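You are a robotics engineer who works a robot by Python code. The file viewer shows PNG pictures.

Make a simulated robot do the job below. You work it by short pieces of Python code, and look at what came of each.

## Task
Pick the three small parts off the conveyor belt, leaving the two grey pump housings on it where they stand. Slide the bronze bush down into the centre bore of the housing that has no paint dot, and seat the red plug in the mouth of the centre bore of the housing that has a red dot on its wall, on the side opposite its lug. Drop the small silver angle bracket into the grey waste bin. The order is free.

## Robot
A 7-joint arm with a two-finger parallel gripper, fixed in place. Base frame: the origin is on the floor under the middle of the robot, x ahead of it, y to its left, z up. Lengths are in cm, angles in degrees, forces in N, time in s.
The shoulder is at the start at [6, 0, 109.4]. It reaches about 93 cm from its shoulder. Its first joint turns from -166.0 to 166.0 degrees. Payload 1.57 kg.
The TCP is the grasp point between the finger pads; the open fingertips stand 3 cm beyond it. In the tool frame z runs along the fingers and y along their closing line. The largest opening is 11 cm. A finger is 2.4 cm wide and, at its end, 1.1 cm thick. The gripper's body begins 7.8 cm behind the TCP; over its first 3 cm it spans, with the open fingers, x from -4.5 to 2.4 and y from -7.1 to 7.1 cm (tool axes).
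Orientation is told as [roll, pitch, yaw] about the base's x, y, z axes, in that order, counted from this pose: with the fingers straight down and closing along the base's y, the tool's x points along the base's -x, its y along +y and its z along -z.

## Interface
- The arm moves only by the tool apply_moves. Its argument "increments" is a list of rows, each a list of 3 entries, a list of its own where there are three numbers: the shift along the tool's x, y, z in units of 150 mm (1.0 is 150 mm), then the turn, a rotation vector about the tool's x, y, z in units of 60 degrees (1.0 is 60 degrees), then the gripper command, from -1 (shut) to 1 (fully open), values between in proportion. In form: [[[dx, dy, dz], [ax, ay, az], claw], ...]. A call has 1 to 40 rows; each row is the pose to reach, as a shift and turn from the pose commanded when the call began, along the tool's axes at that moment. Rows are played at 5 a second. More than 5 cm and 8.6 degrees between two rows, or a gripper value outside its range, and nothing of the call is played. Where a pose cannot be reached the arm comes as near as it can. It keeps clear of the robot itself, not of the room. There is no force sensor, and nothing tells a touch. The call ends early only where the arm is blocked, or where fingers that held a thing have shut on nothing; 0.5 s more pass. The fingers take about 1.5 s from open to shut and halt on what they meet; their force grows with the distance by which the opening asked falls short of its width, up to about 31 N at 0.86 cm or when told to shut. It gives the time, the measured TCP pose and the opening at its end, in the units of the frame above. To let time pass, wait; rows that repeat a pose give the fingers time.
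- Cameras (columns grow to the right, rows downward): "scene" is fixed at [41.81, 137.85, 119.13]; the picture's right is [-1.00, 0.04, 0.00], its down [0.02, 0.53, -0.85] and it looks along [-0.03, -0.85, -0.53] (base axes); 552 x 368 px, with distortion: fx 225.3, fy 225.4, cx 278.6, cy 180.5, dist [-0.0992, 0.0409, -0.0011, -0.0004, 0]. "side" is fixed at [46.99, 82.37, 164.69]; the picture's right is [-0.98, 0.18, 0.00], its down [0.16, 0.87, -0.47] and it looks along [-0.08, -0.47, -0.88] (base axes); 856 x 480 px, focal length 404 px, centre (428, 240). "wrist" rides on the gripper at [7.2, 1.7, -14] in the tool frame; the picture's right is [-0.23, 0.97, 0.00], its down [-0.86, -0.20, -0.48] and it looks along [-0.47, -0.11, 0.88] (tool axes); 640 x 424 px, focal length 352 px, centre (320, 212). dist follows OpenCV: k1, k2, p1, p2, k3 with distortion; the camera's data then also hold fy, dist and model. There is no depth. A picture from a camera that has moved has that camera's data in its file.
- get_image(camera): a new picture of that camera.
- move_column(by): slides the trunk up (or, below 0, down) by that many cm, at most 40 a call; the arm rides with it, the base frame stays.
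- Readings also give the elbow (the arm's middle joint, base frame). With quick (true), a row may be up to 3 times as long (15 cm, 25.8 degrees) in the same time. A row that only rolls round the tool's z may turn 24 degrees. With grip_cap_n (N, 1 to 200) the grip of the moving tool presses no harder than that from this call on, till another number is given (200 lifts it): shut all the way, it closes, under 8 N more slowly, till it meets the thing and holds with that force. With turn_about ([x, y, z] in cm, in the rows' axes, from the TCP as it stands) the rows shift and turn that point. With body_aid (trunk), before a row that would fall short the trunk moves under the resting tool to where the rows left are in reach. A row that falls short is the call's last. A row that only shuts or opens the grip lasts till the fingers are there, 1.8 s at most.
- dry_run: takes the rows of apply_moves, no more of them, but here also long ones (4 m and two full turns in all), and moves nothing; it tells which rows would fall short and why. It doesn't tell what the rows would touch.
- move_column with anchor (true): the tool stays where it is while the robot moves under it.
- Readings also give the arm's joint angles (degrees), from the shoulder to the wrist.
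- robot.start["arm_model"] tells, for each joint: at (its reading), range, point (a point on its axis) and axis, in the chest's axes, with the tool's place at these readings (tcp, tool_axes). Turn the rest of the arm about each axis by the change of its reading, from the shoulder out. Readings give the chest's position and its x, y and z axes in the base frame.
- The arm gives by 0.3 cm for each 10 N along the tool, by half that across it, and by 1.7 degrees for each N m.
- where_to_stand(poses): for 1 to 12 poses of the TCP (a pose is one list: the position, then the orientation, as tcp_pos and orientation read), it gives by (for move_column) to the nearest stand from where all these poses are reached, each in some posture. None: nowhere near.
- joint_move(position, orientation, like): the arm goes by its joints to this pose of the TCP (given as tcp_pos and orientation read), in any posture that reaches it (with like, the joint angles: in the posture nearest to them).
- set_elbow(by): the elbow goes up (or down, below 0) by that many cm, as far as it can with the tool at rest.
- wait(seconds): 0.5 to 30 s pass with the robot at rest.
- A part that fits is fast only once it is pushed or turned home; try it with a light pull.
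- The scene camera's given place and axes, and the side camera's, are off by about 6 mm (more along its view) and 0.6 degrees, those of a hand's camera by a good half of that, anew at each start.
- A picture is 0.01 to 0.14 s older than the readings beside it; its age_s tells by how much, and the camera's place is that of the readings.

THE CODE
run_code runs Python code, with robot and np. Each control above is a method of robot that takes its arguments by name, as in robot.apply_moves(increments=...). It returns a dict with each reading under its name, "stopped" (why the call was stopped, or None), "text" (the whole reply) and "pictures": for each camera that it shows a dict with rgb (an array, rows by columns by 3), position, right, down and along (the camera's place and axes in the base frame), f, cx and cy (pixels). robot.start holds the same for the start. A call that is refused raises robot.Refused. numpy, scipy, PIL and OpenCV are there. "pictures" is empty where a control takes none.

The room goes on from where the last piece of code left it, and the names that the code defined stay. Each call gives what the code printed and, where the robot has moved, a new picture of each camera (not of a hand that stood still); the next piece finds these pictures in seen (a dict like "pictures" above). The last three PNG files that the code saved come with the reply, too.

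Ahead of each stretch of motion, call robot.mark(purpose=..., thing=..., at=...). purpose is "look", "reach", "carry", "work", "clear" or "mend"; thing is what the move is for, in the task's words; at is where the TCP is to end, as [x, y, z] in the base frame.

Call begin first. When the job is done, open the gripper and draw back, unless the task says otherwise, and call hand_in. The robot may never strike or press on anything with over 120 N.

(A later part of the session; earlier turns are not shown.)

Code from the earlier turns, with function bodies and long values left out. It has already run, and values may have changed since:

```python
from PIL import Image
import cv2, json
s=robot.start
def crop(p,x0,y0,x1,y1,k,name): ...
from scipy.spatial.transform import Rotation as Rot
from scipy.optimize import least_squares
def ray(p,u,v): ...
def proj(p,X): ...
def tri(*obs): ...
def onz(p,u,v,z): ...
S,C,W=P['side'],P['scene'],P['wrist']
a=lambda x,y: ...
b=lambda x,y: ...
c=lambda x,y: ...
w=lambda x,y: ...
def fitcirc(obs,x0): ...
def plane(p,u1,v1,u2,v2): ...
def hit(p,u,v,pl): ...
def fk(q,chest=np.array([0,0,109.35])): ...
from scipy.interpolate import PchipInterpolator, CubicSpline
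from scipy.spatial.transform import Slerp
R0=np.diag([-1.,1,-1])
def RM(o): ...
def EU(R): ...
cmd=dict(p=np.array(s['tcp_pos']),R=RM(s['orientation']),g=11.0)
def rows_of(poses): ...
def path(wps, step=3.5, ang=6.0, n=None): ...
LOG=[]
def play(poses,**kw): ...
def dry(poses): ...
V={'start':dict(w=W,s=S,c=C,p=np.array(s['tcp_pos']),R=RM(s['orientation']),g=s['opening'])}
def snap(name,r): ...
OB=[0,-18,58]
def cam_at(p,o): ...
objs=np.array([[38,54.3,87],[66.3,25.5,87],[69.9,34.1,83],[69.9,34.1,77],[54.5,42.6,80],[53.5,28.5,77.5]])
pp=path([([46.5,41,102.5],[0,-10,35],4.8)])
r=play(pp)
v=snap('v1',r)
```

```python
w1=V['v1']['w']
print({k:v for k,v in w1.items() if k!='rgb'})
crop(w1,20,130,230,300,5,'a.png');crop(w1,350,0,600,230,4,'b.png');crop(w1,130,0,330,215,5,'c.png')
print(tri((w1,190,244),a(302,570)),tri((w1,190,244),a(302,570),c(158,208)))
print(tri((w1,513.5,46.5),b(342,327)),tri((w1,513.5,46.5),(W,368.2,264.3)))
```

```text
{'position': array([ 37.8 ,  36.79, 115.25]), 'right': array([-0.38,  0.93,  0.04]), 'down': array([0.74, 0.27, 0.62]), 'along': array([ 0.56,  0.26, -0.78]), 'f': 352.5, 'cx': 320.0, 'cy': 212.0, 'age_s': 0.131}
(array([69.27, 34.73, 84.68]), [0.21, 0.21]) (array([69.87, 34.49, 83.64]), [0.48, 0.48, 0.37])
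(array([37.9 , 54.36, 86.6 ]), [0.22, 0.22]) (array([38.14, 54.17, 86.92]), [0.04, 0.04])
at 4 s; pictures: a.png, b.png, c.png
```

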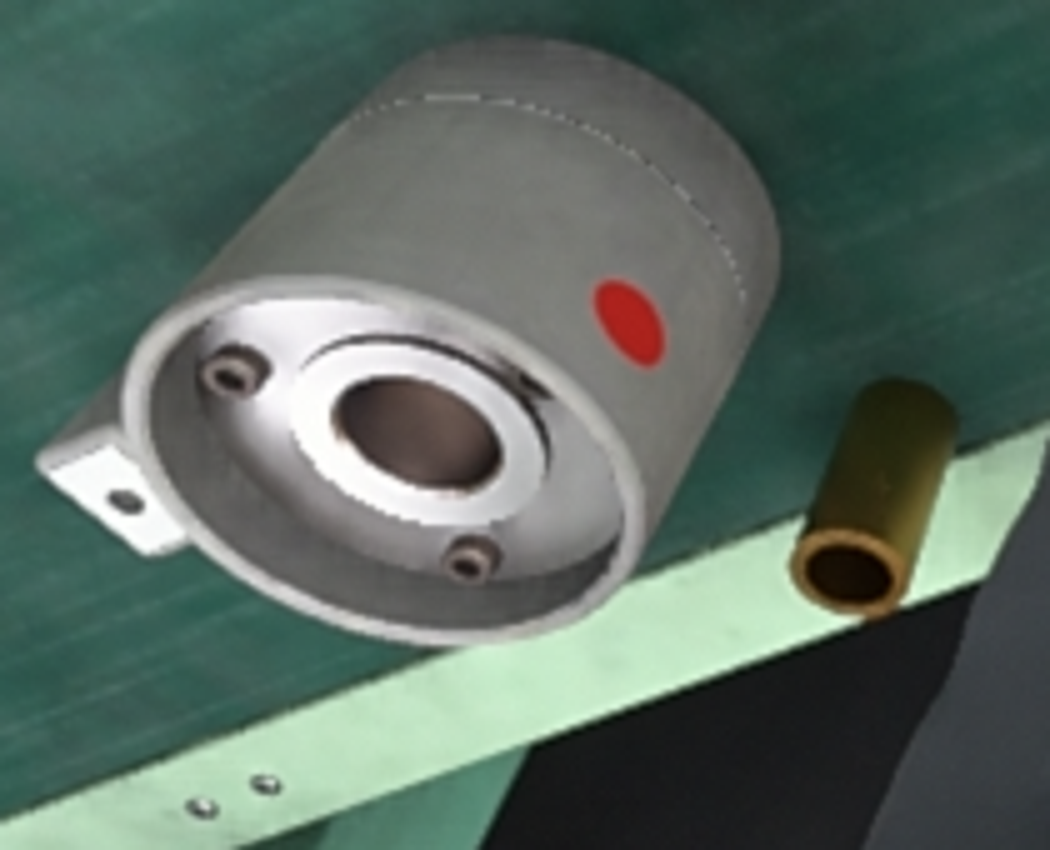

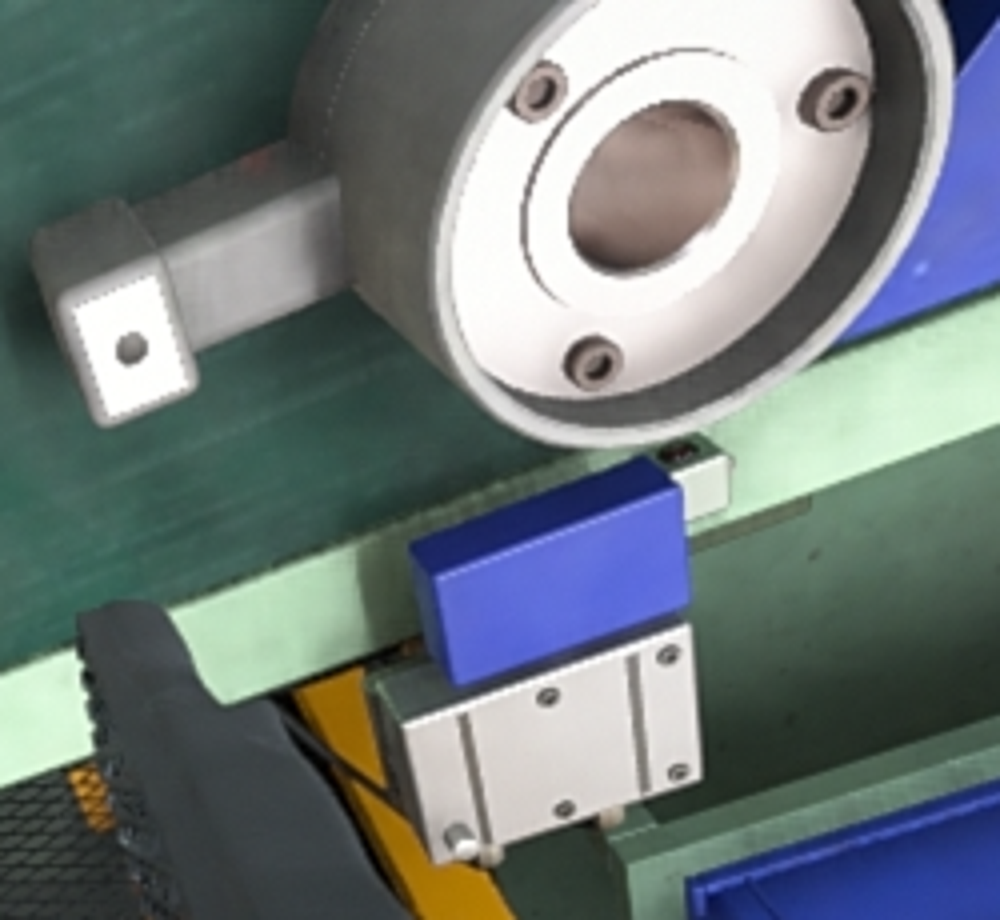

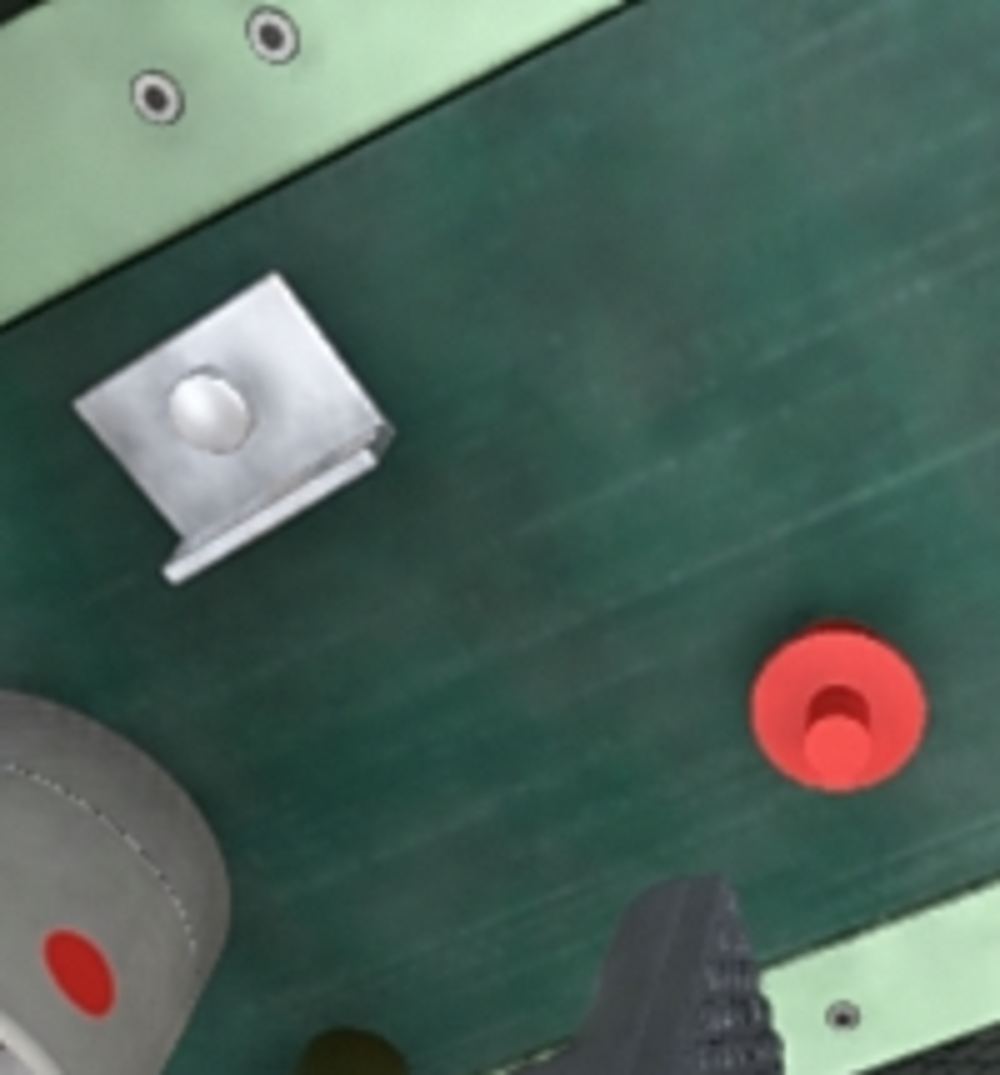

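```python
OBS={}
def add(view,x0,y0,k,d):
    for n,(x,y) in d.items(): OBS.setdefault(n,{})[view]=(x0+x/k,y0+y/k)
add('S',250,160,7,dict(boreD=(386,303),dot=(497,386),lugD=(194,207),sD1=(398,214),sD2=(286,340),bushT=(302,570),knob=(809,758),r1=(952,373),r2=(1008,406),r3=(499,887),r4=(555,927),bk1=(776,379),bk2=(898,438),bk3=(716,428),bk4=(848,496)))
add('S',380,230,5,dict(boreP=(342,327),lugP=(148,227),sP1=(340,252),sP2=(272,367),sP3=(415,367),c1=(105,583),c2=(167,628),c3=(41,670),c4=(104,717),bs1=(710,440),bs2=(547,710),vee=(576,538),bc=(765,432),cc=(793,340),bl1=(131,468),bl2=(251,550)))
add('C',180,90,5,dict(dot=(235,177),knob=(309,261),bushT=(158,208),bs2=(586,414),bc=(724,352),cc=(750,352),r3=(190,302),r4=(205,310)))
add('start',280,50,4,dict(boreP=(353,857),sP1=(264,864),sP3=(401,797),sP2=(398,919),bs1=(417,390),vee=(519,540),bc=(410,318),cc=(258,252)))
add('v1',20,130,5,dict(boreD=(417,433),dot=(630,323),lugD=(125,501),sD1=(230,376),sD2=(467,565),bushT=(850,572)))
add('v1',350,0,4,dict(boreP=(654,186),lugP=(131,348),sP1=(539,92),sP2=(595,364),sP3=(839,100),c1=(548,696),c2=(668,654),c3=(565,808),c4=(679,772),bl1=(437,575),bl2=(680,487)))
add('v1',130,0,5,dict(knob=(837,746),r1=(157,97),r2=(272,35),r4=(842,1016),bk1=(74,404),bk2=(275,272),bk3=(169,577),bk4=(372,456)))
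def adj(p,q):
    M=np.stack([p['right'],p['down'],p['along']],1);U,_,Vt=np.linalg.svd(M);M=U@Vt
    N=M@Rot.from_rotvec(np.radians(q[3:6])).as_matrix()
    d=dict(p);d.update(position=p['position']+M@q[:3],right=N[:,0],down=N[:,1],along=N[:,2]);return d
CAL=np.zeros(18);JIT={};PT={}
def CAM(view,cal=None,jit=None):
    cal=CAL if cal is None else cal;jit=JIT if jit is None else jit
    if view=='S': return adj(S,cal[6:12])
    if view=='C': return adj(C,cal[12:18])
    return adj(V[view]['w'],cal[:6]+jit.get(view,0))
def BA(show=True,extra=None):
    global CAL,JIT,PT
    names=[n for n in OBS if len(OBS[n])>1];views=sorted({v for n in names for v in OBS[n]});wv=[v for v in views if v not in('S','C')]
    X0=np.array([tri(*[(CAM(v),*uv) for v,uv in OBS[n].items()])[0] for n in names])
    sig=np.array([.25,.25,.4,.3,.3,.3]+[.5,.5,.9,.5,.5,.5]*2);sj=np.tile([.04]*3+[.06]*3,len(wv))
    def un(x): return x[:18],{v:x[18+6*i:24+6*i] for i,v in enumerate(wv)},x[18+6*len(wv):].reshape(-1,3)
    def res(x):
        cal,jit,X=un(x);cams={v:CAM(v,cal,jit) for v in views};r=[cal/sig,x[18:18+6*len(wv)]/sj]
        for n,Xi in zip(names,X):
            for v,uv in OBS[n].items(): r.append((proj(cams[v],Xi)[0]-uv)/{'C':.6,'S':.3}.get(v,.4))
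        if extra: r.append(extra(cal))
        return np.concatenate(r)
    f=least_squares(res,np.r_[CAL,np.zeros(6*len(wv)),X0.ravel()],loss='soft_l1',f_scale=2)
    CAL,JIT,X=un(f.x);PT=dict(zip(names,X))
    sd=np.sqrt(np.diag(np.linalg.inv(f.jac.T@f.jac)))
    print('cal',CAL,'sd',sd[:6],'rms',np.sqrt(np.mean(f.fun**2)))
    if show:
        for n in names: print(n,PT[n],{v:round(float(np.linalg.norm(proj(CAM(v),PT[n])[0]-uv)),1) for v,uv in OBS[n].items()})
BA()
```

```text
cal [-0.02 -0.04  0.09  0.   -0.02  0.09 -0.13 -0.01  0.19  0.17 -0.31 -0.02  0.07 -0.22  0.09  0.49  0.1  -0.04] sd [0.23 0.23 0.31 0.23 0.21 0.23] rms 0.5937327508122401
boreD [66.26 26.08 86.8 ] {'S': 0.5, 'v1': 0.3}
dot [62.98 29.44 85.73] {'S': 0.3, 'C': 0.1, 'v1': 0.2}
lugD [73.33 19.07 84.06] {'S': 0.2, 'v1': 0.1}
sD1 [65.65 22.87 87.14] {'S': 0.2, 'v1': 0.1}
sD2 [69.43 27.24 87.1 ] {'S': 0.2, 'v1': 0.1}
bushT [69.74 34.51 84.46] {'S': 0.5, 'C': 0.3, 'v1': 0.4}
knob [54.76 42.57 81.85] {'S': 0.6, 'C': 0.4, 'v1': 0.4}
r1 [48.31 27.21 78.96] {'S': 0.2, 'v1': 0.1}
r2 [46.54 28.98 79.06] {'S': 0.1, 'v1': 0.1}
r3 [65.32 44.01 78.83] {'S': 0.0, 'C': 0.2}
r4 [63.58 45.79 78.89] {'S': 0.2, 'C': 0.4, 'v1': 0.2}
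bk1 [54.52 26.32 78.9 ] {'S': 0.3, 'v1': 0.2}
bk2 [50.51 29.65 79.1 ] {'S': 0.2, 'v1': 0.2}
bk3 [56.69 28.86 80.43] {'S': 0.1, 'v1': 0.1}
bk4 [52.74 32.22 80.4 ] {'S': 1.3, 'v1': 0.5}
boreP [38.18 54.12 86.85] {'S': 0.3, 'start': 0.2, 'v1': 0.1}
lugP [45.21 47.13 84.09] {'S': 0.2, 'v1': 0.2}
sP1 [37.67 50.92 86.98] {'S': 0.1, 'start': 0.4, 'v1': 0.2}
sP2 [41.34 55.3  86.93] {'S': 0.1, 'start': 0.2, 'v1': 0.0}
sP3 [35.72 56.27 86.98] {'S': 0.3, 'start': 0.5, 'v1': 0.2}
c1 [49.31 61.94 84.09] {'S': 0.1, 'v1': 0.1}
c2 [47.15 64.11 84.07] {'S': 0.0, 'v1': 0.0}
c3 [52.21 64.84 84.09] {'S': 0.1, 'v1': 0.1}
c4 [50.05 67.02 84.13] {'S': 0.1, 'v1': 0.1}
bs1 [23.15 59.68 80.87] {'S': 0.0, 'start': 0.0}
bs2 [32.7  69.24 80.79] {'S': 0.0, 'C': 0.1}
vee [29.82 62.63 80.67] {'S': 0.4, 'start': 0.5}
bc [20.65 59.78 80.7 ] {'S': 0.4, 'C': 0.5, 'start': 0.6}
cc [17.62 55.26 78.72] {'S': 0.3, 'C': 0.5, 'start': 0.4}
bl1 [47.58 57.34 83.52] {'S': 0.0, 'v1': 0.0}
bl2 [43.41 61.52 83.56] {'S': 0.4, 'v1': 0.2}
at 4 s; pictures: none, as the robot has not moved
```

```python
pp=path([([69.1,33.5,91.8],OB,4.8)])
dry(pp)
r=play(pp)
v=snap('v2',r)
crop(v['w'],150,0,430,240,4,'a.png');crop(v['w'],400,0,640,240,4,'b.png')
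print({n:proj(CAM('v2'),X)[0].round(1).tolist() for n,X in PT.items() if n in('bushT','boreD','r3','r4','knob','sD2','dot','lugD')})
```

```text
every row is in reach
time_s: 6.1
tcp_pos: [69.1, 33.46, 91.83]
orientation: [-0.1, -17.9, 58.0]
opening: 4.68
joint angles: [-21.3, 55.8, 33.2, 6.7, -28.2, 67.1, -9.0]
elbow: [32.8, 10.17, 114.92]
joints allow a turn about the tool's z of: [190.0, -160.0]
trunk travel left (down, up): [-50.3, 8.7]
chest position: [-0.0, 0.04, 109.56]
chest axes: [[1.0, 0.0, 0.0001], [0.0, 1.0, -0.0001], [-0.0001, 0.0001, 1.0]]
stopped None | cmd [69.1 33.5 91.8] [  0. -18.  58.] rows 10
{'boreD': [235.9, -7.1], 'dot': [350.6, -14.7], 'lugD': [10.5, -21.0], 'sD2': [214.8, 72.9], 'bushT': [319.6, 136.6], 'knob': [590.8, 31.7], 'r3': [434.9, 130.2], 'r4': [464.8, 129.7]}
at 6 s; pictures: scene, wrist, side, a.png, b.png
```

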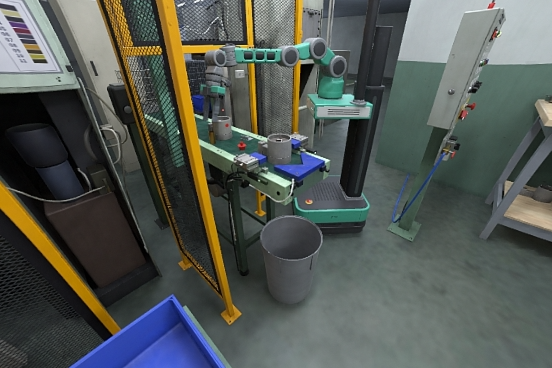

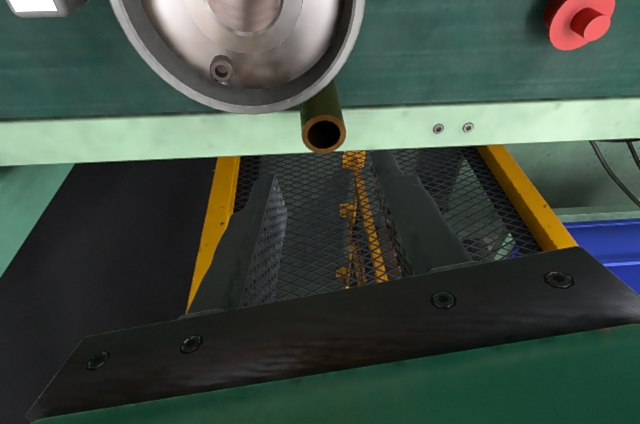

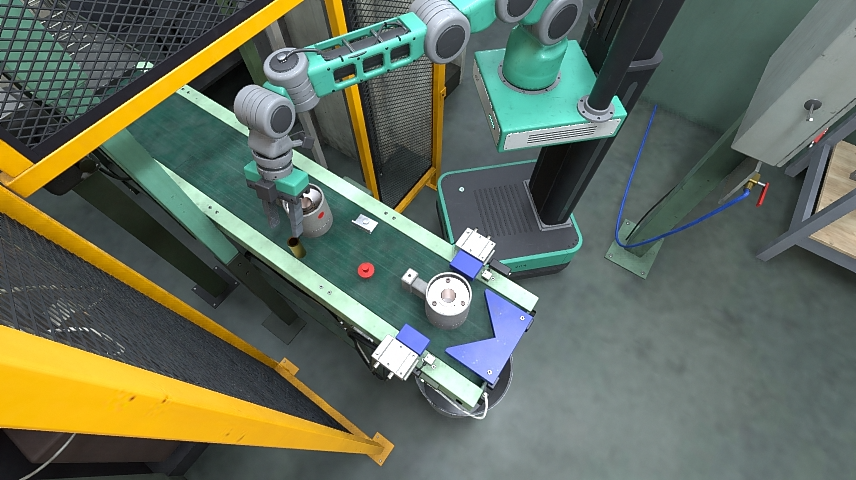

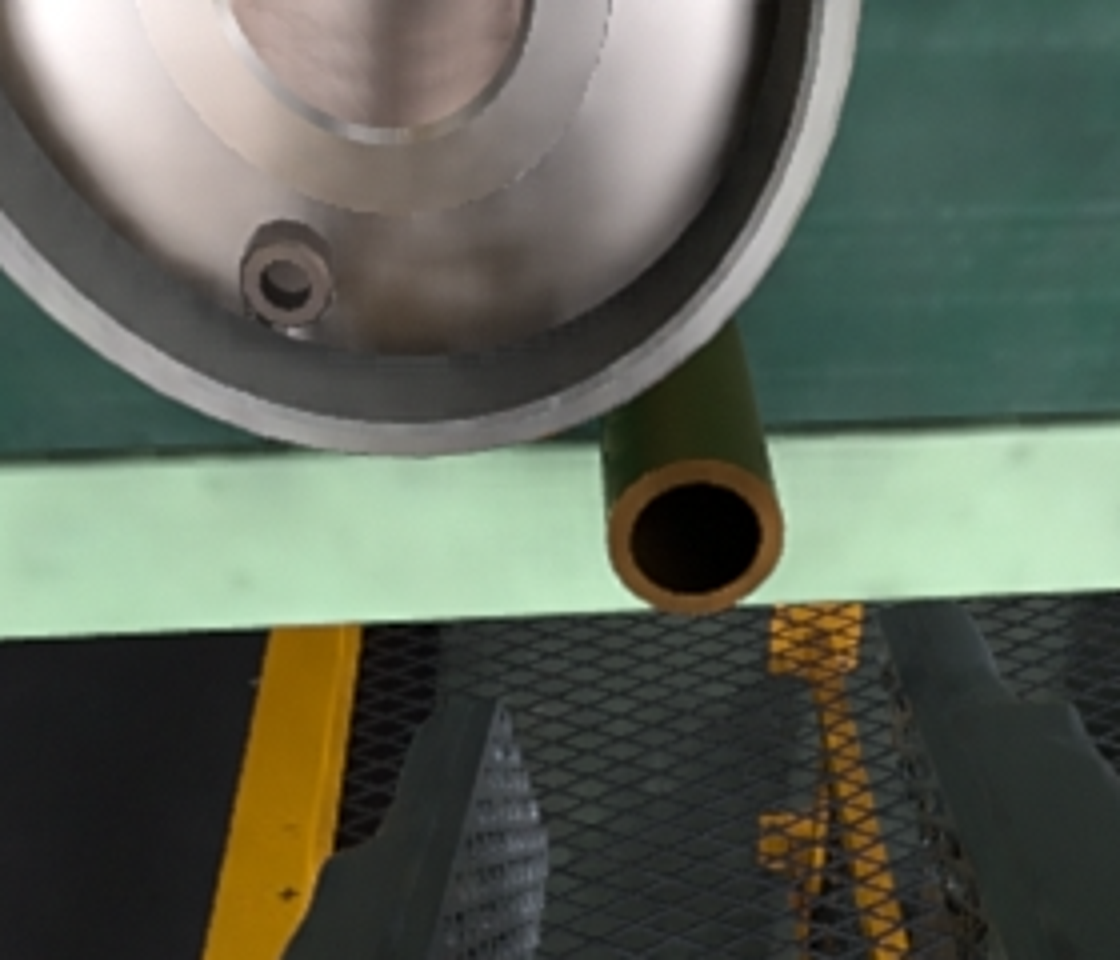

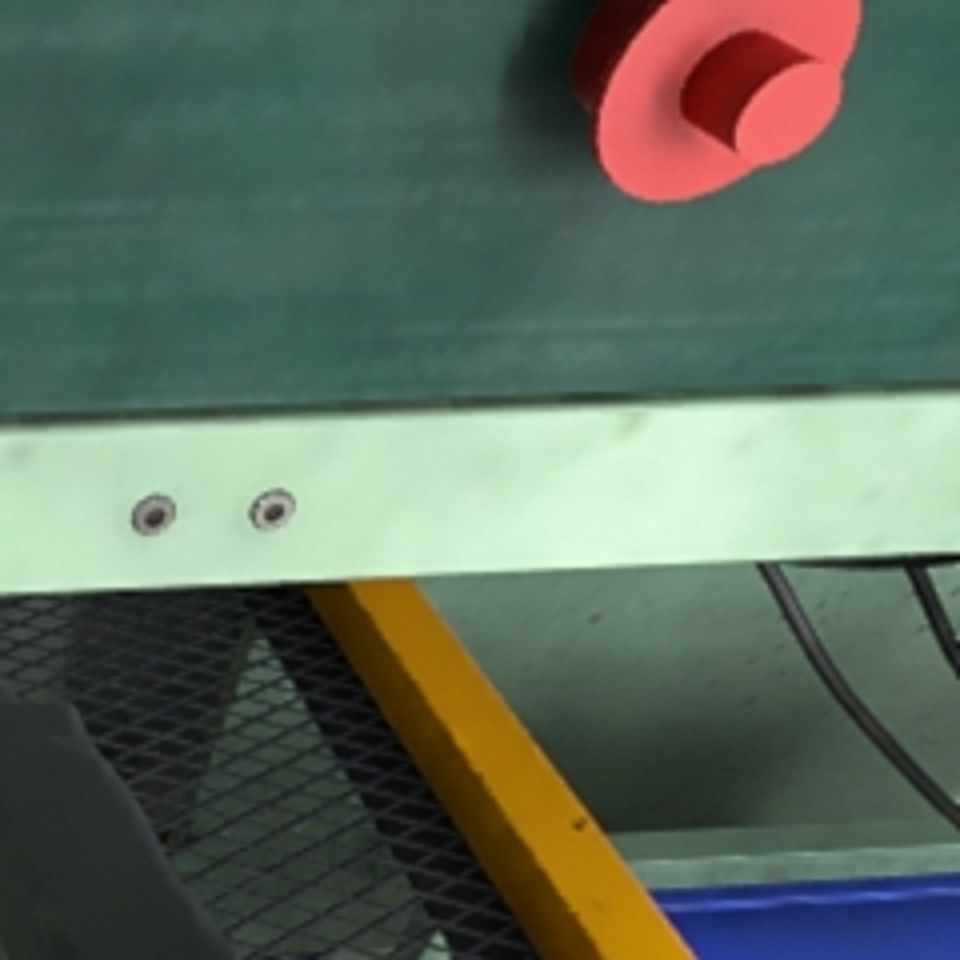

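```python
add('v2',150,0,4,dict(bushT=(695.5,537),sD2=(286,285)))
add('v2',400,0,4,dict(knob=(787,113),r3=(154,515),r4=(273,510)))
BA()
def croph(p,x0,y0,x1,y1,k,name,gam=0.5):
    im=(255*(np.asarray(p['rgb'])/255.)**gam).astype(np.uint8);crop(dict(rgb=im),x0,y0,x1,y1,k,name)
croph(w1,230,130,430,260,6,'a.png',0.7)
ims=[Image.fromarray(W['rgb']).crop((x-25,y-25,x+25,y+25)).resize((300,300),Image.BICUBIC) for x,y in[(98,360),(191,344),(443,300),(559,280)]]
Image.fromarray(np.hstack([np.asarray(i) for i in ims])).save('b.png')
def toolcam(view,cal=None):
    p=adj(V[view]['w'],(CAL if cal is None else cal)[:6]);R=V[view]['R'];d=dict(p)
    d.update(position=R.T@(p['position']-V[view]['p']),right=R.T@p['right'],down=R.T@p['down'],along=R.T@p['along']);return d
for vv in V: t=toolcam(vv,np.zeros(6));print(t['position'],t['along']*100,t['right']*100)
t=toolcam('v2')
for uv in [(98,360),(191,344),(443,300),(559,280)]: print(hit(t,*uv,(np.array([2.3,0,0]),np.array([1.,0,0]))))
for uv in [(275,175),(370,152)]: print(onz(t,*uv,3.0))
```

```text
cal [-0.04 -0.06  0.01 -0.02 -0.07  0.23 -0.27 -0.07  0.46  0.21 -0.14  0.08  0.04 -0.3   0.44  0.59  0.19  0.04] sd [0.21 0.23 0.3  0.17 0.18 0.2 ] rms 0.6107099088842302
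boreD [65.94 26.08 86.99] {'S': 0.4, 'v1': 0.3}
dot [62.68 29.43 85.93] {'S': 0.3, 'C': 0.0, 'v1': 0.2}
lugD [72.93 19.11 84.27] {'S': 0.3, 'v1': 0.2}
sD1 [65.31 22.9  87.33] {'S': 0.2, 'v1': 0.1}
sD2 [69.04 27.29 87.36] {'S': 0.2, 'v1': 0.6, 'v2': 0.2}
bushT [69.4  34.45 84.64] {'S': 0.5, 'C': 0.2, 'v1': 0.4, 'v2': 0.1}
knob [54.52 42.49 82.06] {'S': 0.6, 'C': 0.3, 'v1': 0.6, 'v2': 0.1}
r1 [48.08 27.26 79.26] {'S': 0.1, 'v1': 0.1}
r2 [46.33 29.02 79.35] {'S': 0.0, 'v1': 0.0}
r3 [65.05 43.93 79.07] {'S': 0.1, 'C': 0.3, 'v2': 0.0}
r4 [63.31 45.67 79.09] {'S': 0.2, 'C': 0.5, 'v1': 0.3, 'v2': 0.2}
bk1 [54.25 26.37 79.19] {'S': 0.2, 'v1': 0.2}
bk2 [50.28 29.67 79.37] {'S': 0.2, 'v1': 0.1}
bk3 [56.42 28.88 80.69] {'S': 0.2, 'v1': 0.1}
bk4 [52.51 32.21 80.64] {'S': 1.4, 'v1': 0.5}
boreP [38.09 54.04 87.02] {'S': 0.3, 'start': 0.2, 'v1': 0.1}
lugP [45.07 47.06 84.28] {'S': 0.2, 'v1': 0.1}
sP1 [37.58 50.85 87.15] {'S': 0.1, 'start': 0.5, 'v1': 0.2}
sP2 [41.24 55.2  87.11] {'S': 0.1, 'start': 0.2, 'v1': 0.1}
sP3 [35.65 56.18 87.15] {'S': 0.3, 'start': 0.4, 'v1': 0.2}
c1 [49.18 61.79 84.28] {'S': 0.1, 'v1': 0.1}
c2 [47.03 63.96 84.26] {'S': 0.0, 'v1': 0.0}
c3 [52.07 64.67 84.28] {'S': 0.1, 'v1': 0.1}
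c4 [49.92 66.85 84.32] {'S': 0.1, 'v1': 0.1}
bs1 [23.11 59.61 81.04] {'S': 0.1, 'start': 0.1}
bs2 [32.65 69.09 80.92] {'S': 0.0, 'C': 0.2}
vee [29.76 62.54 80.86] {'S': 0.3, 'start': 0.4}
bc [20.61 59.72 80.87] {'S': 0.5, 'C': 0.5, 'start': 0.6}
cc [17.57 55.21 78.91] {'S': 0.3, 'C': 0.5, 'start': 0.4}
bl1 [47.45 57.22 83.71] {'S': 0.0, 'v1': 0.0}
bl2 [43.31 61.39 83.75] {'S': 0.4, 'v1': 0.2}
[  7.11   1.69 -13.92] [-46.66 -10.97  87.76] [-23.01  97.32  -0.07]
[  7.27   1.63 -13.97] [-46.7  -11.03  87.74] [-22.85  97.35   0.07]
[  7.29   1.51 -14.05] [-46.71 -10.9   87.75] [-22.92  97.34  -0.11]
[ 2.3  -4.54 -8.98]
[ 2.3  -2.43 -8.99]
[ 2.3   2.66 -9.  ]
[ 2.3   4.74 -9.01]
[ 0.97 -2.42  3.  ]
[1.05 2.6  3.  ]
at 6 s; pictures: a.png, b.png
```

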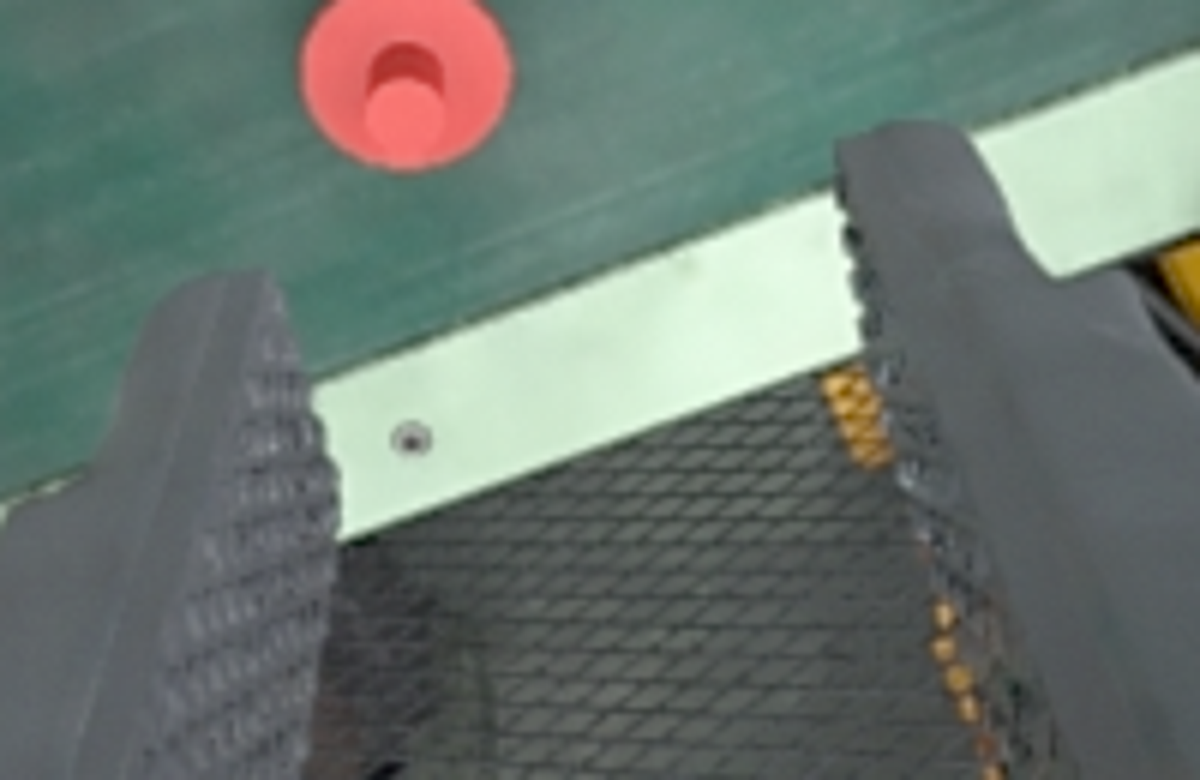

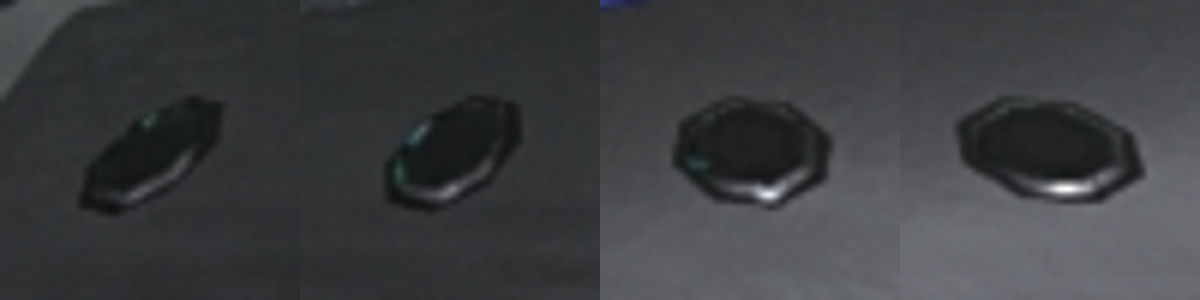

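```python
for i in range(2):
    g=robot.get_image(camera='wrist');print(g['text'],g['pictures']['wrist']['position'])
print(V['v2']['w']['position'], cmd['p']+cmd['R']@np.array([7.2,1.69,-14]))
print(V['v1']['w']['position'], np.array([46.5,41,102.5])+RM([0,-10,35])@np.array([7.2,1.69,-14]))
for r_ in [s]+LOG: print(fk(r_['joint angles'],np.array(r_['chest position']))[0],r_['tcp_pos'])
```

```text
taken [ 61.83  24.73 102.96]
taken [ 61.83  24.73 102.96]
[ 61.83  24.73 102.96] [ 61.75  24.92 102.89]
[ 37.8   36.79 115.25] [ 37.73  36.92 115.04]
[ 12.78  52.78 115.03] [12.81, 52.81, 115.03]
[ 46.52  40.98 102.74] [46.56, 40.99, 102.75]
[69.19 33.37 91.93] [69.1, 33.46, 91.83]
at 6 s; pictures: none, as the robot has not moved
```

```python
import inspect
TC0=dict(position=np.array([7.2,1.69,-14.0]),right=np.array([-.229,.9734,0]),along=np.array([-.4669,-.1098,.8775]),f=352.5,cx=320.,cy=212.)
TC0['right']/=np.linalg.norm(TC0['right']);TC0['along']-=TC0['right']*(TC0['along']@TC0['right']);TC0['along']/=np.linalg.norm(TC0['along']);TC0['down']=np.cross(TC0['along'],TC0['right'])
M0=np.stack([TC0['right'],TC0['down'],TC0['along']],1)
def pose0(view):
    v=V[view]
    if 'p0' not in v:
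        p=v['w'];Rc=Rot.from_matrix(np.stack([p['right'],p['down'],p['along']],1)@M0.T)
        v['R0']=Rot.concatenate([Rc,Rot.from_matrix(v['R'])]).mean().as_matrix()
        v['p0']=(v['p']+p['position']-Rc.as_matrix()@TC0['position'])/2
    return v['p0'],v['R0']
def POSE(view,jit=None):
    j=(JIT if jit is None else jit).get(view,np.zeros(6));p,R=pose0(view)
    return p+j[:3],Rot.from_rotvec(np.radians(j[3:])).as_matrix()@R
def TC(cal=None): return adj(TC0,(CAL if cal is None else cal)[:6])
def CAM(view,cal=None,jit=None):
    cal=CAL if cal is None else cal
    if view=='S': return adj(S,cal[6:12])
    if view=='C': return adj(C,cal[12:18])
    p,R=POSE(view,jit);t=TC(cal)
    return dict(t,position=p+R@t['position'],right=R@t['right'],down=R@t['down'],along=R@t['along'],rgb=V[view]['w']['rgb'])
SCR=[(73+151/6,335+155/6),(166+153/6,319+153/6),(418+152/6,275+151/6),(534+150/6,255+149/6)]
TIP=[(230+265/6,130+271/6),(230+837/6,130+142/6)]
def sym(cal):
    t=TC(cal);X=[hit(t,*uv,(np.array([2.3,0,0]),np.array([1.,0,0]))) for uv in SCR];Y=[onz(t,*uv,3.0) for uv in TIP]
    return np.array([(X[0][1]+X[3][1])/.04,(X[1][1]+X[2][1])/.04,(X[0][2]-X[3][2])/.03,(Y[0][1]+Y[1][1])/.06])
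def BA(show=()):
    global CAL,JIT,PT
    names=[n for n in OBS if len(OBS[n])>1];views=sorted({v for n in names for v in OBS[n]});wv=[v for v in views if v not in('S','C')]
    X0=np.array([tri(*[(CAM(v),*uv) for v,uv in OBS[n].items()])[0] for n in names])
    sig=np.array([.25,.25,.4,.3,.3,.3]+[.5,.5,.9,.5,.5,.5]*2);sj=np.tile([.07]*3+[.1]*3,len(wv))
    def un(x): return x[:18],{v:x[18+6*i:24+6*i] for i,v in enumerate(wv)},x[18+6*len(wv):].reshape(-1,3)
    idx={v:[i for i,n in enumerate(names) if v in OBS[n]] for v in views};uvs={v:np.array([OBS[names[i]][v] for i in idx[v]]) for v in views}
    def res(x):
        cal,jit,X=un(x);r=[cal/sig,x[18:18+6*len(wv)]/sj,sym(cal)]
        for v in views: r.append((proj(CAM(v,cal,jit),X[idx[v]])-uvs[v]).ravel()/{'C':.6,'S':.3}.get(v,.4))
        return np.concatenate(r)
    f=least_squares(res,np.r_[CAL,np.zeros(6*len(wv)),X0.ravel()],loss='soft_l1',f_scale=2)
    CAL,JIT,X=un(f.x);PT=dict(zip(names,X))
    sd=np.sqrt(np.diag(np.linalg.inv(f.jac.T@f.jac)))
    print('cal',CAL,'sd',sd[:6],'rms',np.sqrt(np.mean(f.fun**2)),'sym',sym(CAL));print(JIT)
    for n in names:
        e={v:round(float(np.linalg.norm(proj(CAM(v),PT[n])[0]-uv)),1) for v,uv in OBS[n].items()}
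        if n in show or max(e.values())>1: print(n,PT[n],e)
OBS.pop('bk4')
BA(['bushT','boreD','boreP','knob','r3','bk1'])
def circ(cn,r,n=(0,0,1),N=72):
    n=np.array(n,float);n/=np.linalg.norm(n);e1=np.cross(n,[0,1,0]);e1/=np.linalg.norm(e1);e2=np.cross(n,e1);t=np.linspace(0,2*np.pi,N)
    return np.array(cn)+r*(np.outer(np.cos(t),e1)+np.outer(np.sin(t),e2))
def over(cam,curves,x0,y0,x1,y1,k,name,gam=1.0):
    im=(255*(np.asarray(cam['rgb'])/255.)**gam).astype(np.uint8)
    im=np.array(Image.fromarray(im).crop((x0,y0,x1,y1)).resize((int((x1-x0)*k),int((y1-y0)*k)),Image.BICUBIC))
    for cu in curves:
        for u in (proj(cam,cu)-[x0,y0])*k: cv2.circle(im,(int(round(u[0])),int(round(u[1]))),1,(0,255,255),-1)
    Image.fromarray(im).save(name)
c1,c2=CAM('v1'),CAM('v2');bT=PT['bushT']
print('bush r',[round(np.linalg.norm(onz(c2,150+x/4,y/4,bT[2])-bT),3) for x,y in[(608,537),(783,530),(695,460),(695,613)]])
print('bore r',[round(np.linalg.norm(onz(c1,350+x/4,y/4,PT['boreP'][2])-PT['boreP']),3) for x,y in[(569,212),(738,160),(685,100),(625,273)]])
print('boreD r',[round(np.linalg.norm(onz(c2,150+x/4,y/4,PT['boreD'][2])-PT['boreD']),3) for x,y in[(232,0),(390,127),(523,0),(222,0),(390,143),(533,0)]])
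bD=PT['boreD']
over(c1,[circ(bT,1.3,N=30),circ(bT-[0,0,6],1.3,N=30),circ(bD+[0,0,1.5],4.7),circ(bD+[0,0,-8.4],4.7)],20,130,230,300,5,'a.png')
```

```text
cal [-0.36 -0.25 -0.07 -0.02  0.07  0.22 -0.23 -0.17  0.31  0.2  -0.12  0.01  0.11 -0.24  0.21  0.53  0.21  0.03] sd [0.03 0.15 0.29 0.18 0.17 0.11] rms 0.5100961165622732 sym [-0.15  0.45 -0.12 -0.3 ]
{'start': array([ 0.01, -0.01,  0.  , -0.02, -0.01,  0.  ]), 'v1': array([-0.05,  0.04, -0.02, -0.02,  0.04,  0.06]), 'v2': array([ 0.04, -0.02,  0.02,  0.04, -0.01, -0.07])}
boreD [65.98 25.85 86.8 ] {'S': 0.5, 'v1': 0.3}
bushT [69.46 34.26 84.43] {'S': 0.5, 'C': 0.2, 'v1': 0.4, 'v2': 0.1}
knob [54.5  42.32 81.87] {'S': 0.7, 'C': 0.3, 'v1': 0.6, 'v2': 0.1}
r3 [65.07 43.79 78.85] {'S': 0.1, 'C': 0.2, 'v2': 0.1}
bk1 [54.24 26.13 78.98] {'S': 0.2, 'v1': 0.1}
boreP [37.97 53.9  86.82] {'S': 0.3, 'start': 0.2, 'v1': 0.1}
bush r [np.float64(1.342), np.float64(1.351), np.float64(1.335), np.float64(1.429)]
bore r [np.float64(1.577), np.float64(1.542), np.float64(1.482), np.float64(1.601)]
boreD r [np.float64(1.442), np.float64(1.575), np.float64(1.526), np.float64(1.536), np.float64(1.735), np.float64(1.623)]
at 6 s; pictures: a.png
```

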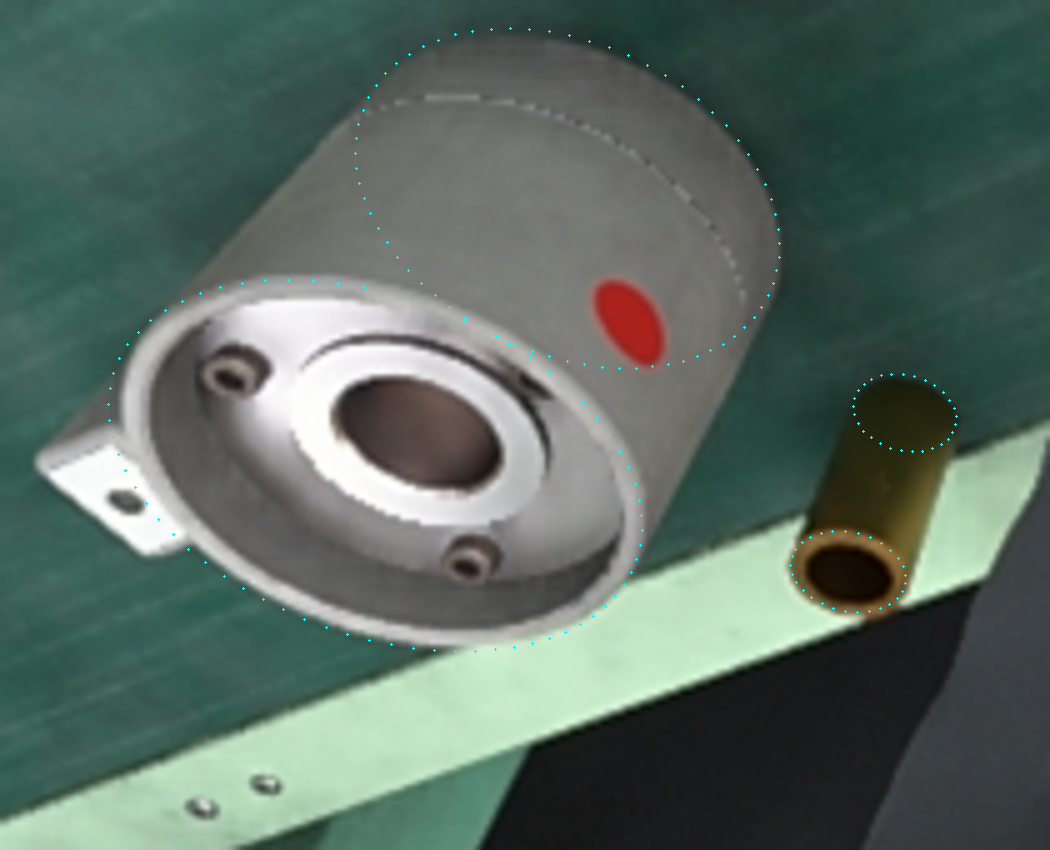

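```python
zt=RM(OB)[:,2]
G=np.array([bT[0],bT[1],83.3])-1.75*zt
off=POSE('v2')[0]-cmd['p'];print(G,off)
G=G-0.5*off
robot.mark(purpose='reach',thing='bronze bush',at=G.tolist())
pp=path([(G,OB,4.8)],step=1.8)
pp.append((G,RM(OB),0.0))
r=play(pp)
v=snap('g1',r)
croph(v['w'],220,80,440,280,5,'a.png',0.6);crop(v['s'],230,150,360,280,7,'b.png')
```

```text
[69.17 33.8  84.96] [ 0.08 -0.14  0.06]
time_s: 9.3
tcp_pos: [69.58, 33.59, 87.64]
orientation: [-1.0, -19.3, 58.2]
opening: 0.01
joint angles: [-22.4, 56.5, 32.7, 15.1, -19.4, 57.8, -17.6]
elbow: [32.65, 11.02, 115.85]
joints allow a turn about the tool's z of: [190.0, -160.0]
trunk travel left (down, up): [-50.3, 8.7]
chest position: [-0.18, -0.15, 110.53]
chest axes: [[1.0, -0.0002, 0.0025], [0.0002, 1.0, 0.0016], [-0.0025, -0.0016, 1.0]]
stopped None | cmd [69.13 33.87 84.94] [  0. -18.  58.] rows 7
at 9 s; pictures: scene, wrist, side, a.png, b.png
```

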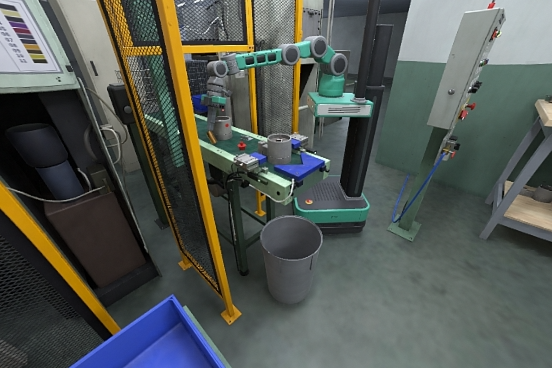

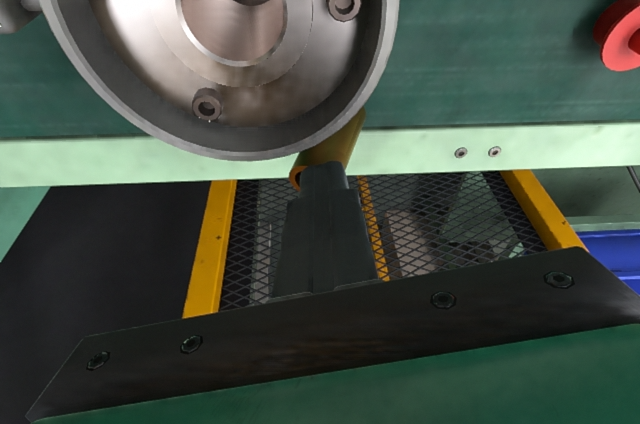

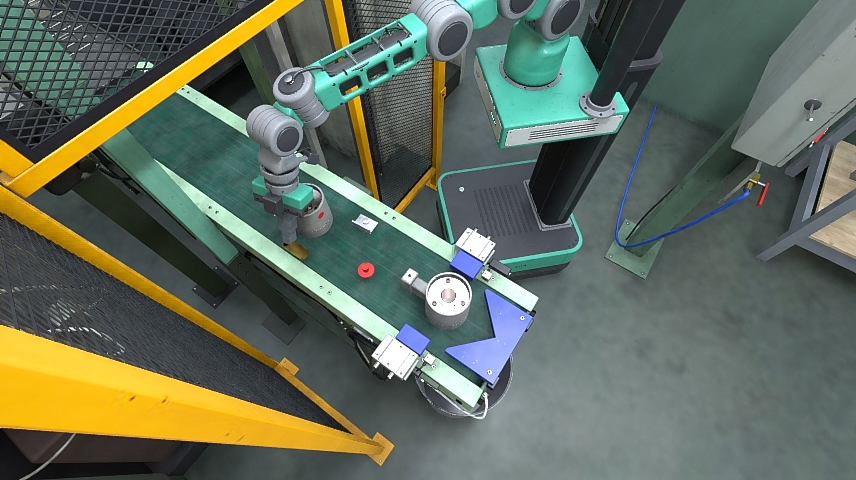

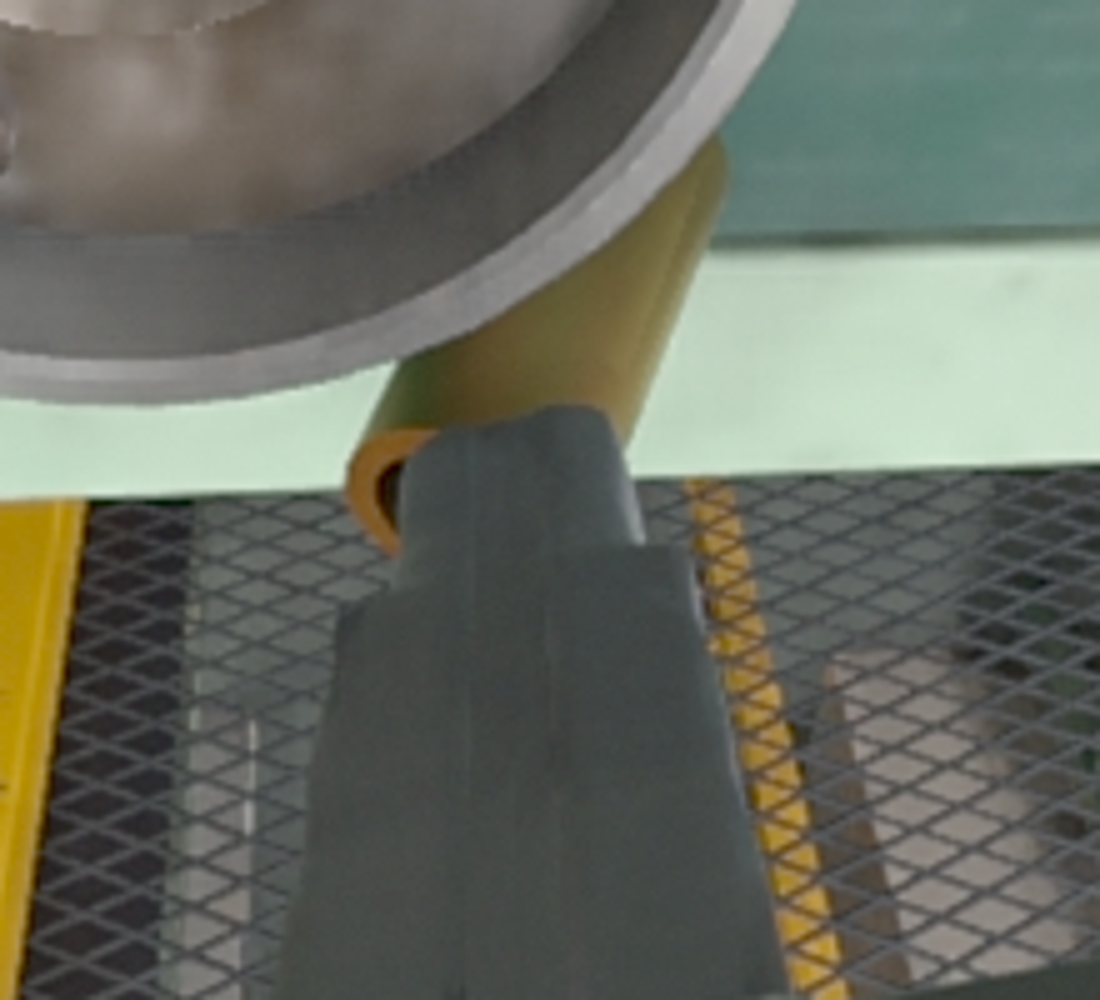

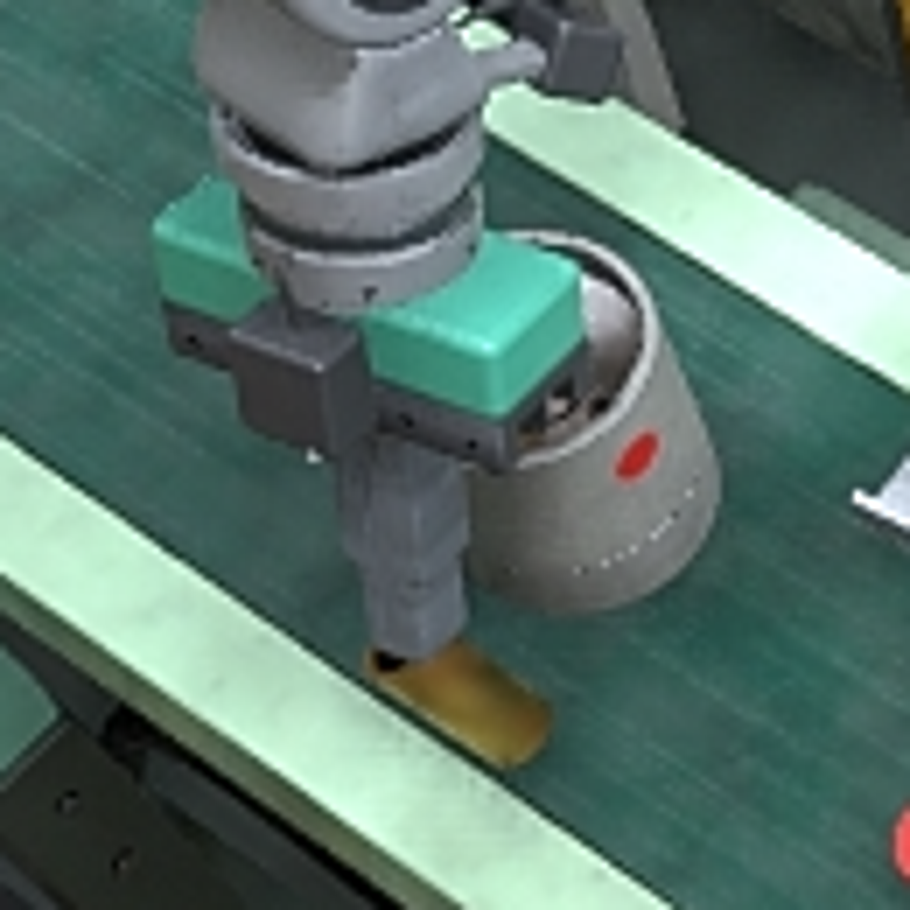

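```python
croph(v['c'],190,100,250,160,16,'a.png',0.7);crop(v['s'],272,225,322,275,18,'b.png');croph(v['w'],150,0,520,220,3,'c.png',0.7)
print({n:proj(CAM('g1'),X)[0].round(1).tolist() for n,X in PT.items() if n in('bushT','boreD','r3','r4','knob','sD2')})
print(POSE('g1')[0],POSE('g1')[0]+3*POSE('g1')[1][:,2])
print(np.array([x[0] for x in pp]))
```

```text
{'boreD': [233.1, 13.4], 'sD2': [208.4, 113.5], 'bushT': [334.3, 172.3], 'knob': [666.1, 49.1], 'r3': [462.7, 153.9], 'r4': [496.5, 152.8]}
[69.61 33.57 87.56] [70.18 34.38 84.72]
[[69.1  33.53 91.23]
 [69.11 33.59 90.08]
 [69.12 33.69 88.37]
 [69.13 33.78 86.65]
 [69.13 33.84 85.51]
 [69.13 33.87 84.94]
 [69.13 33.87 84.94]]
at 9 s; pictures: a.png, b.png, c.png
```

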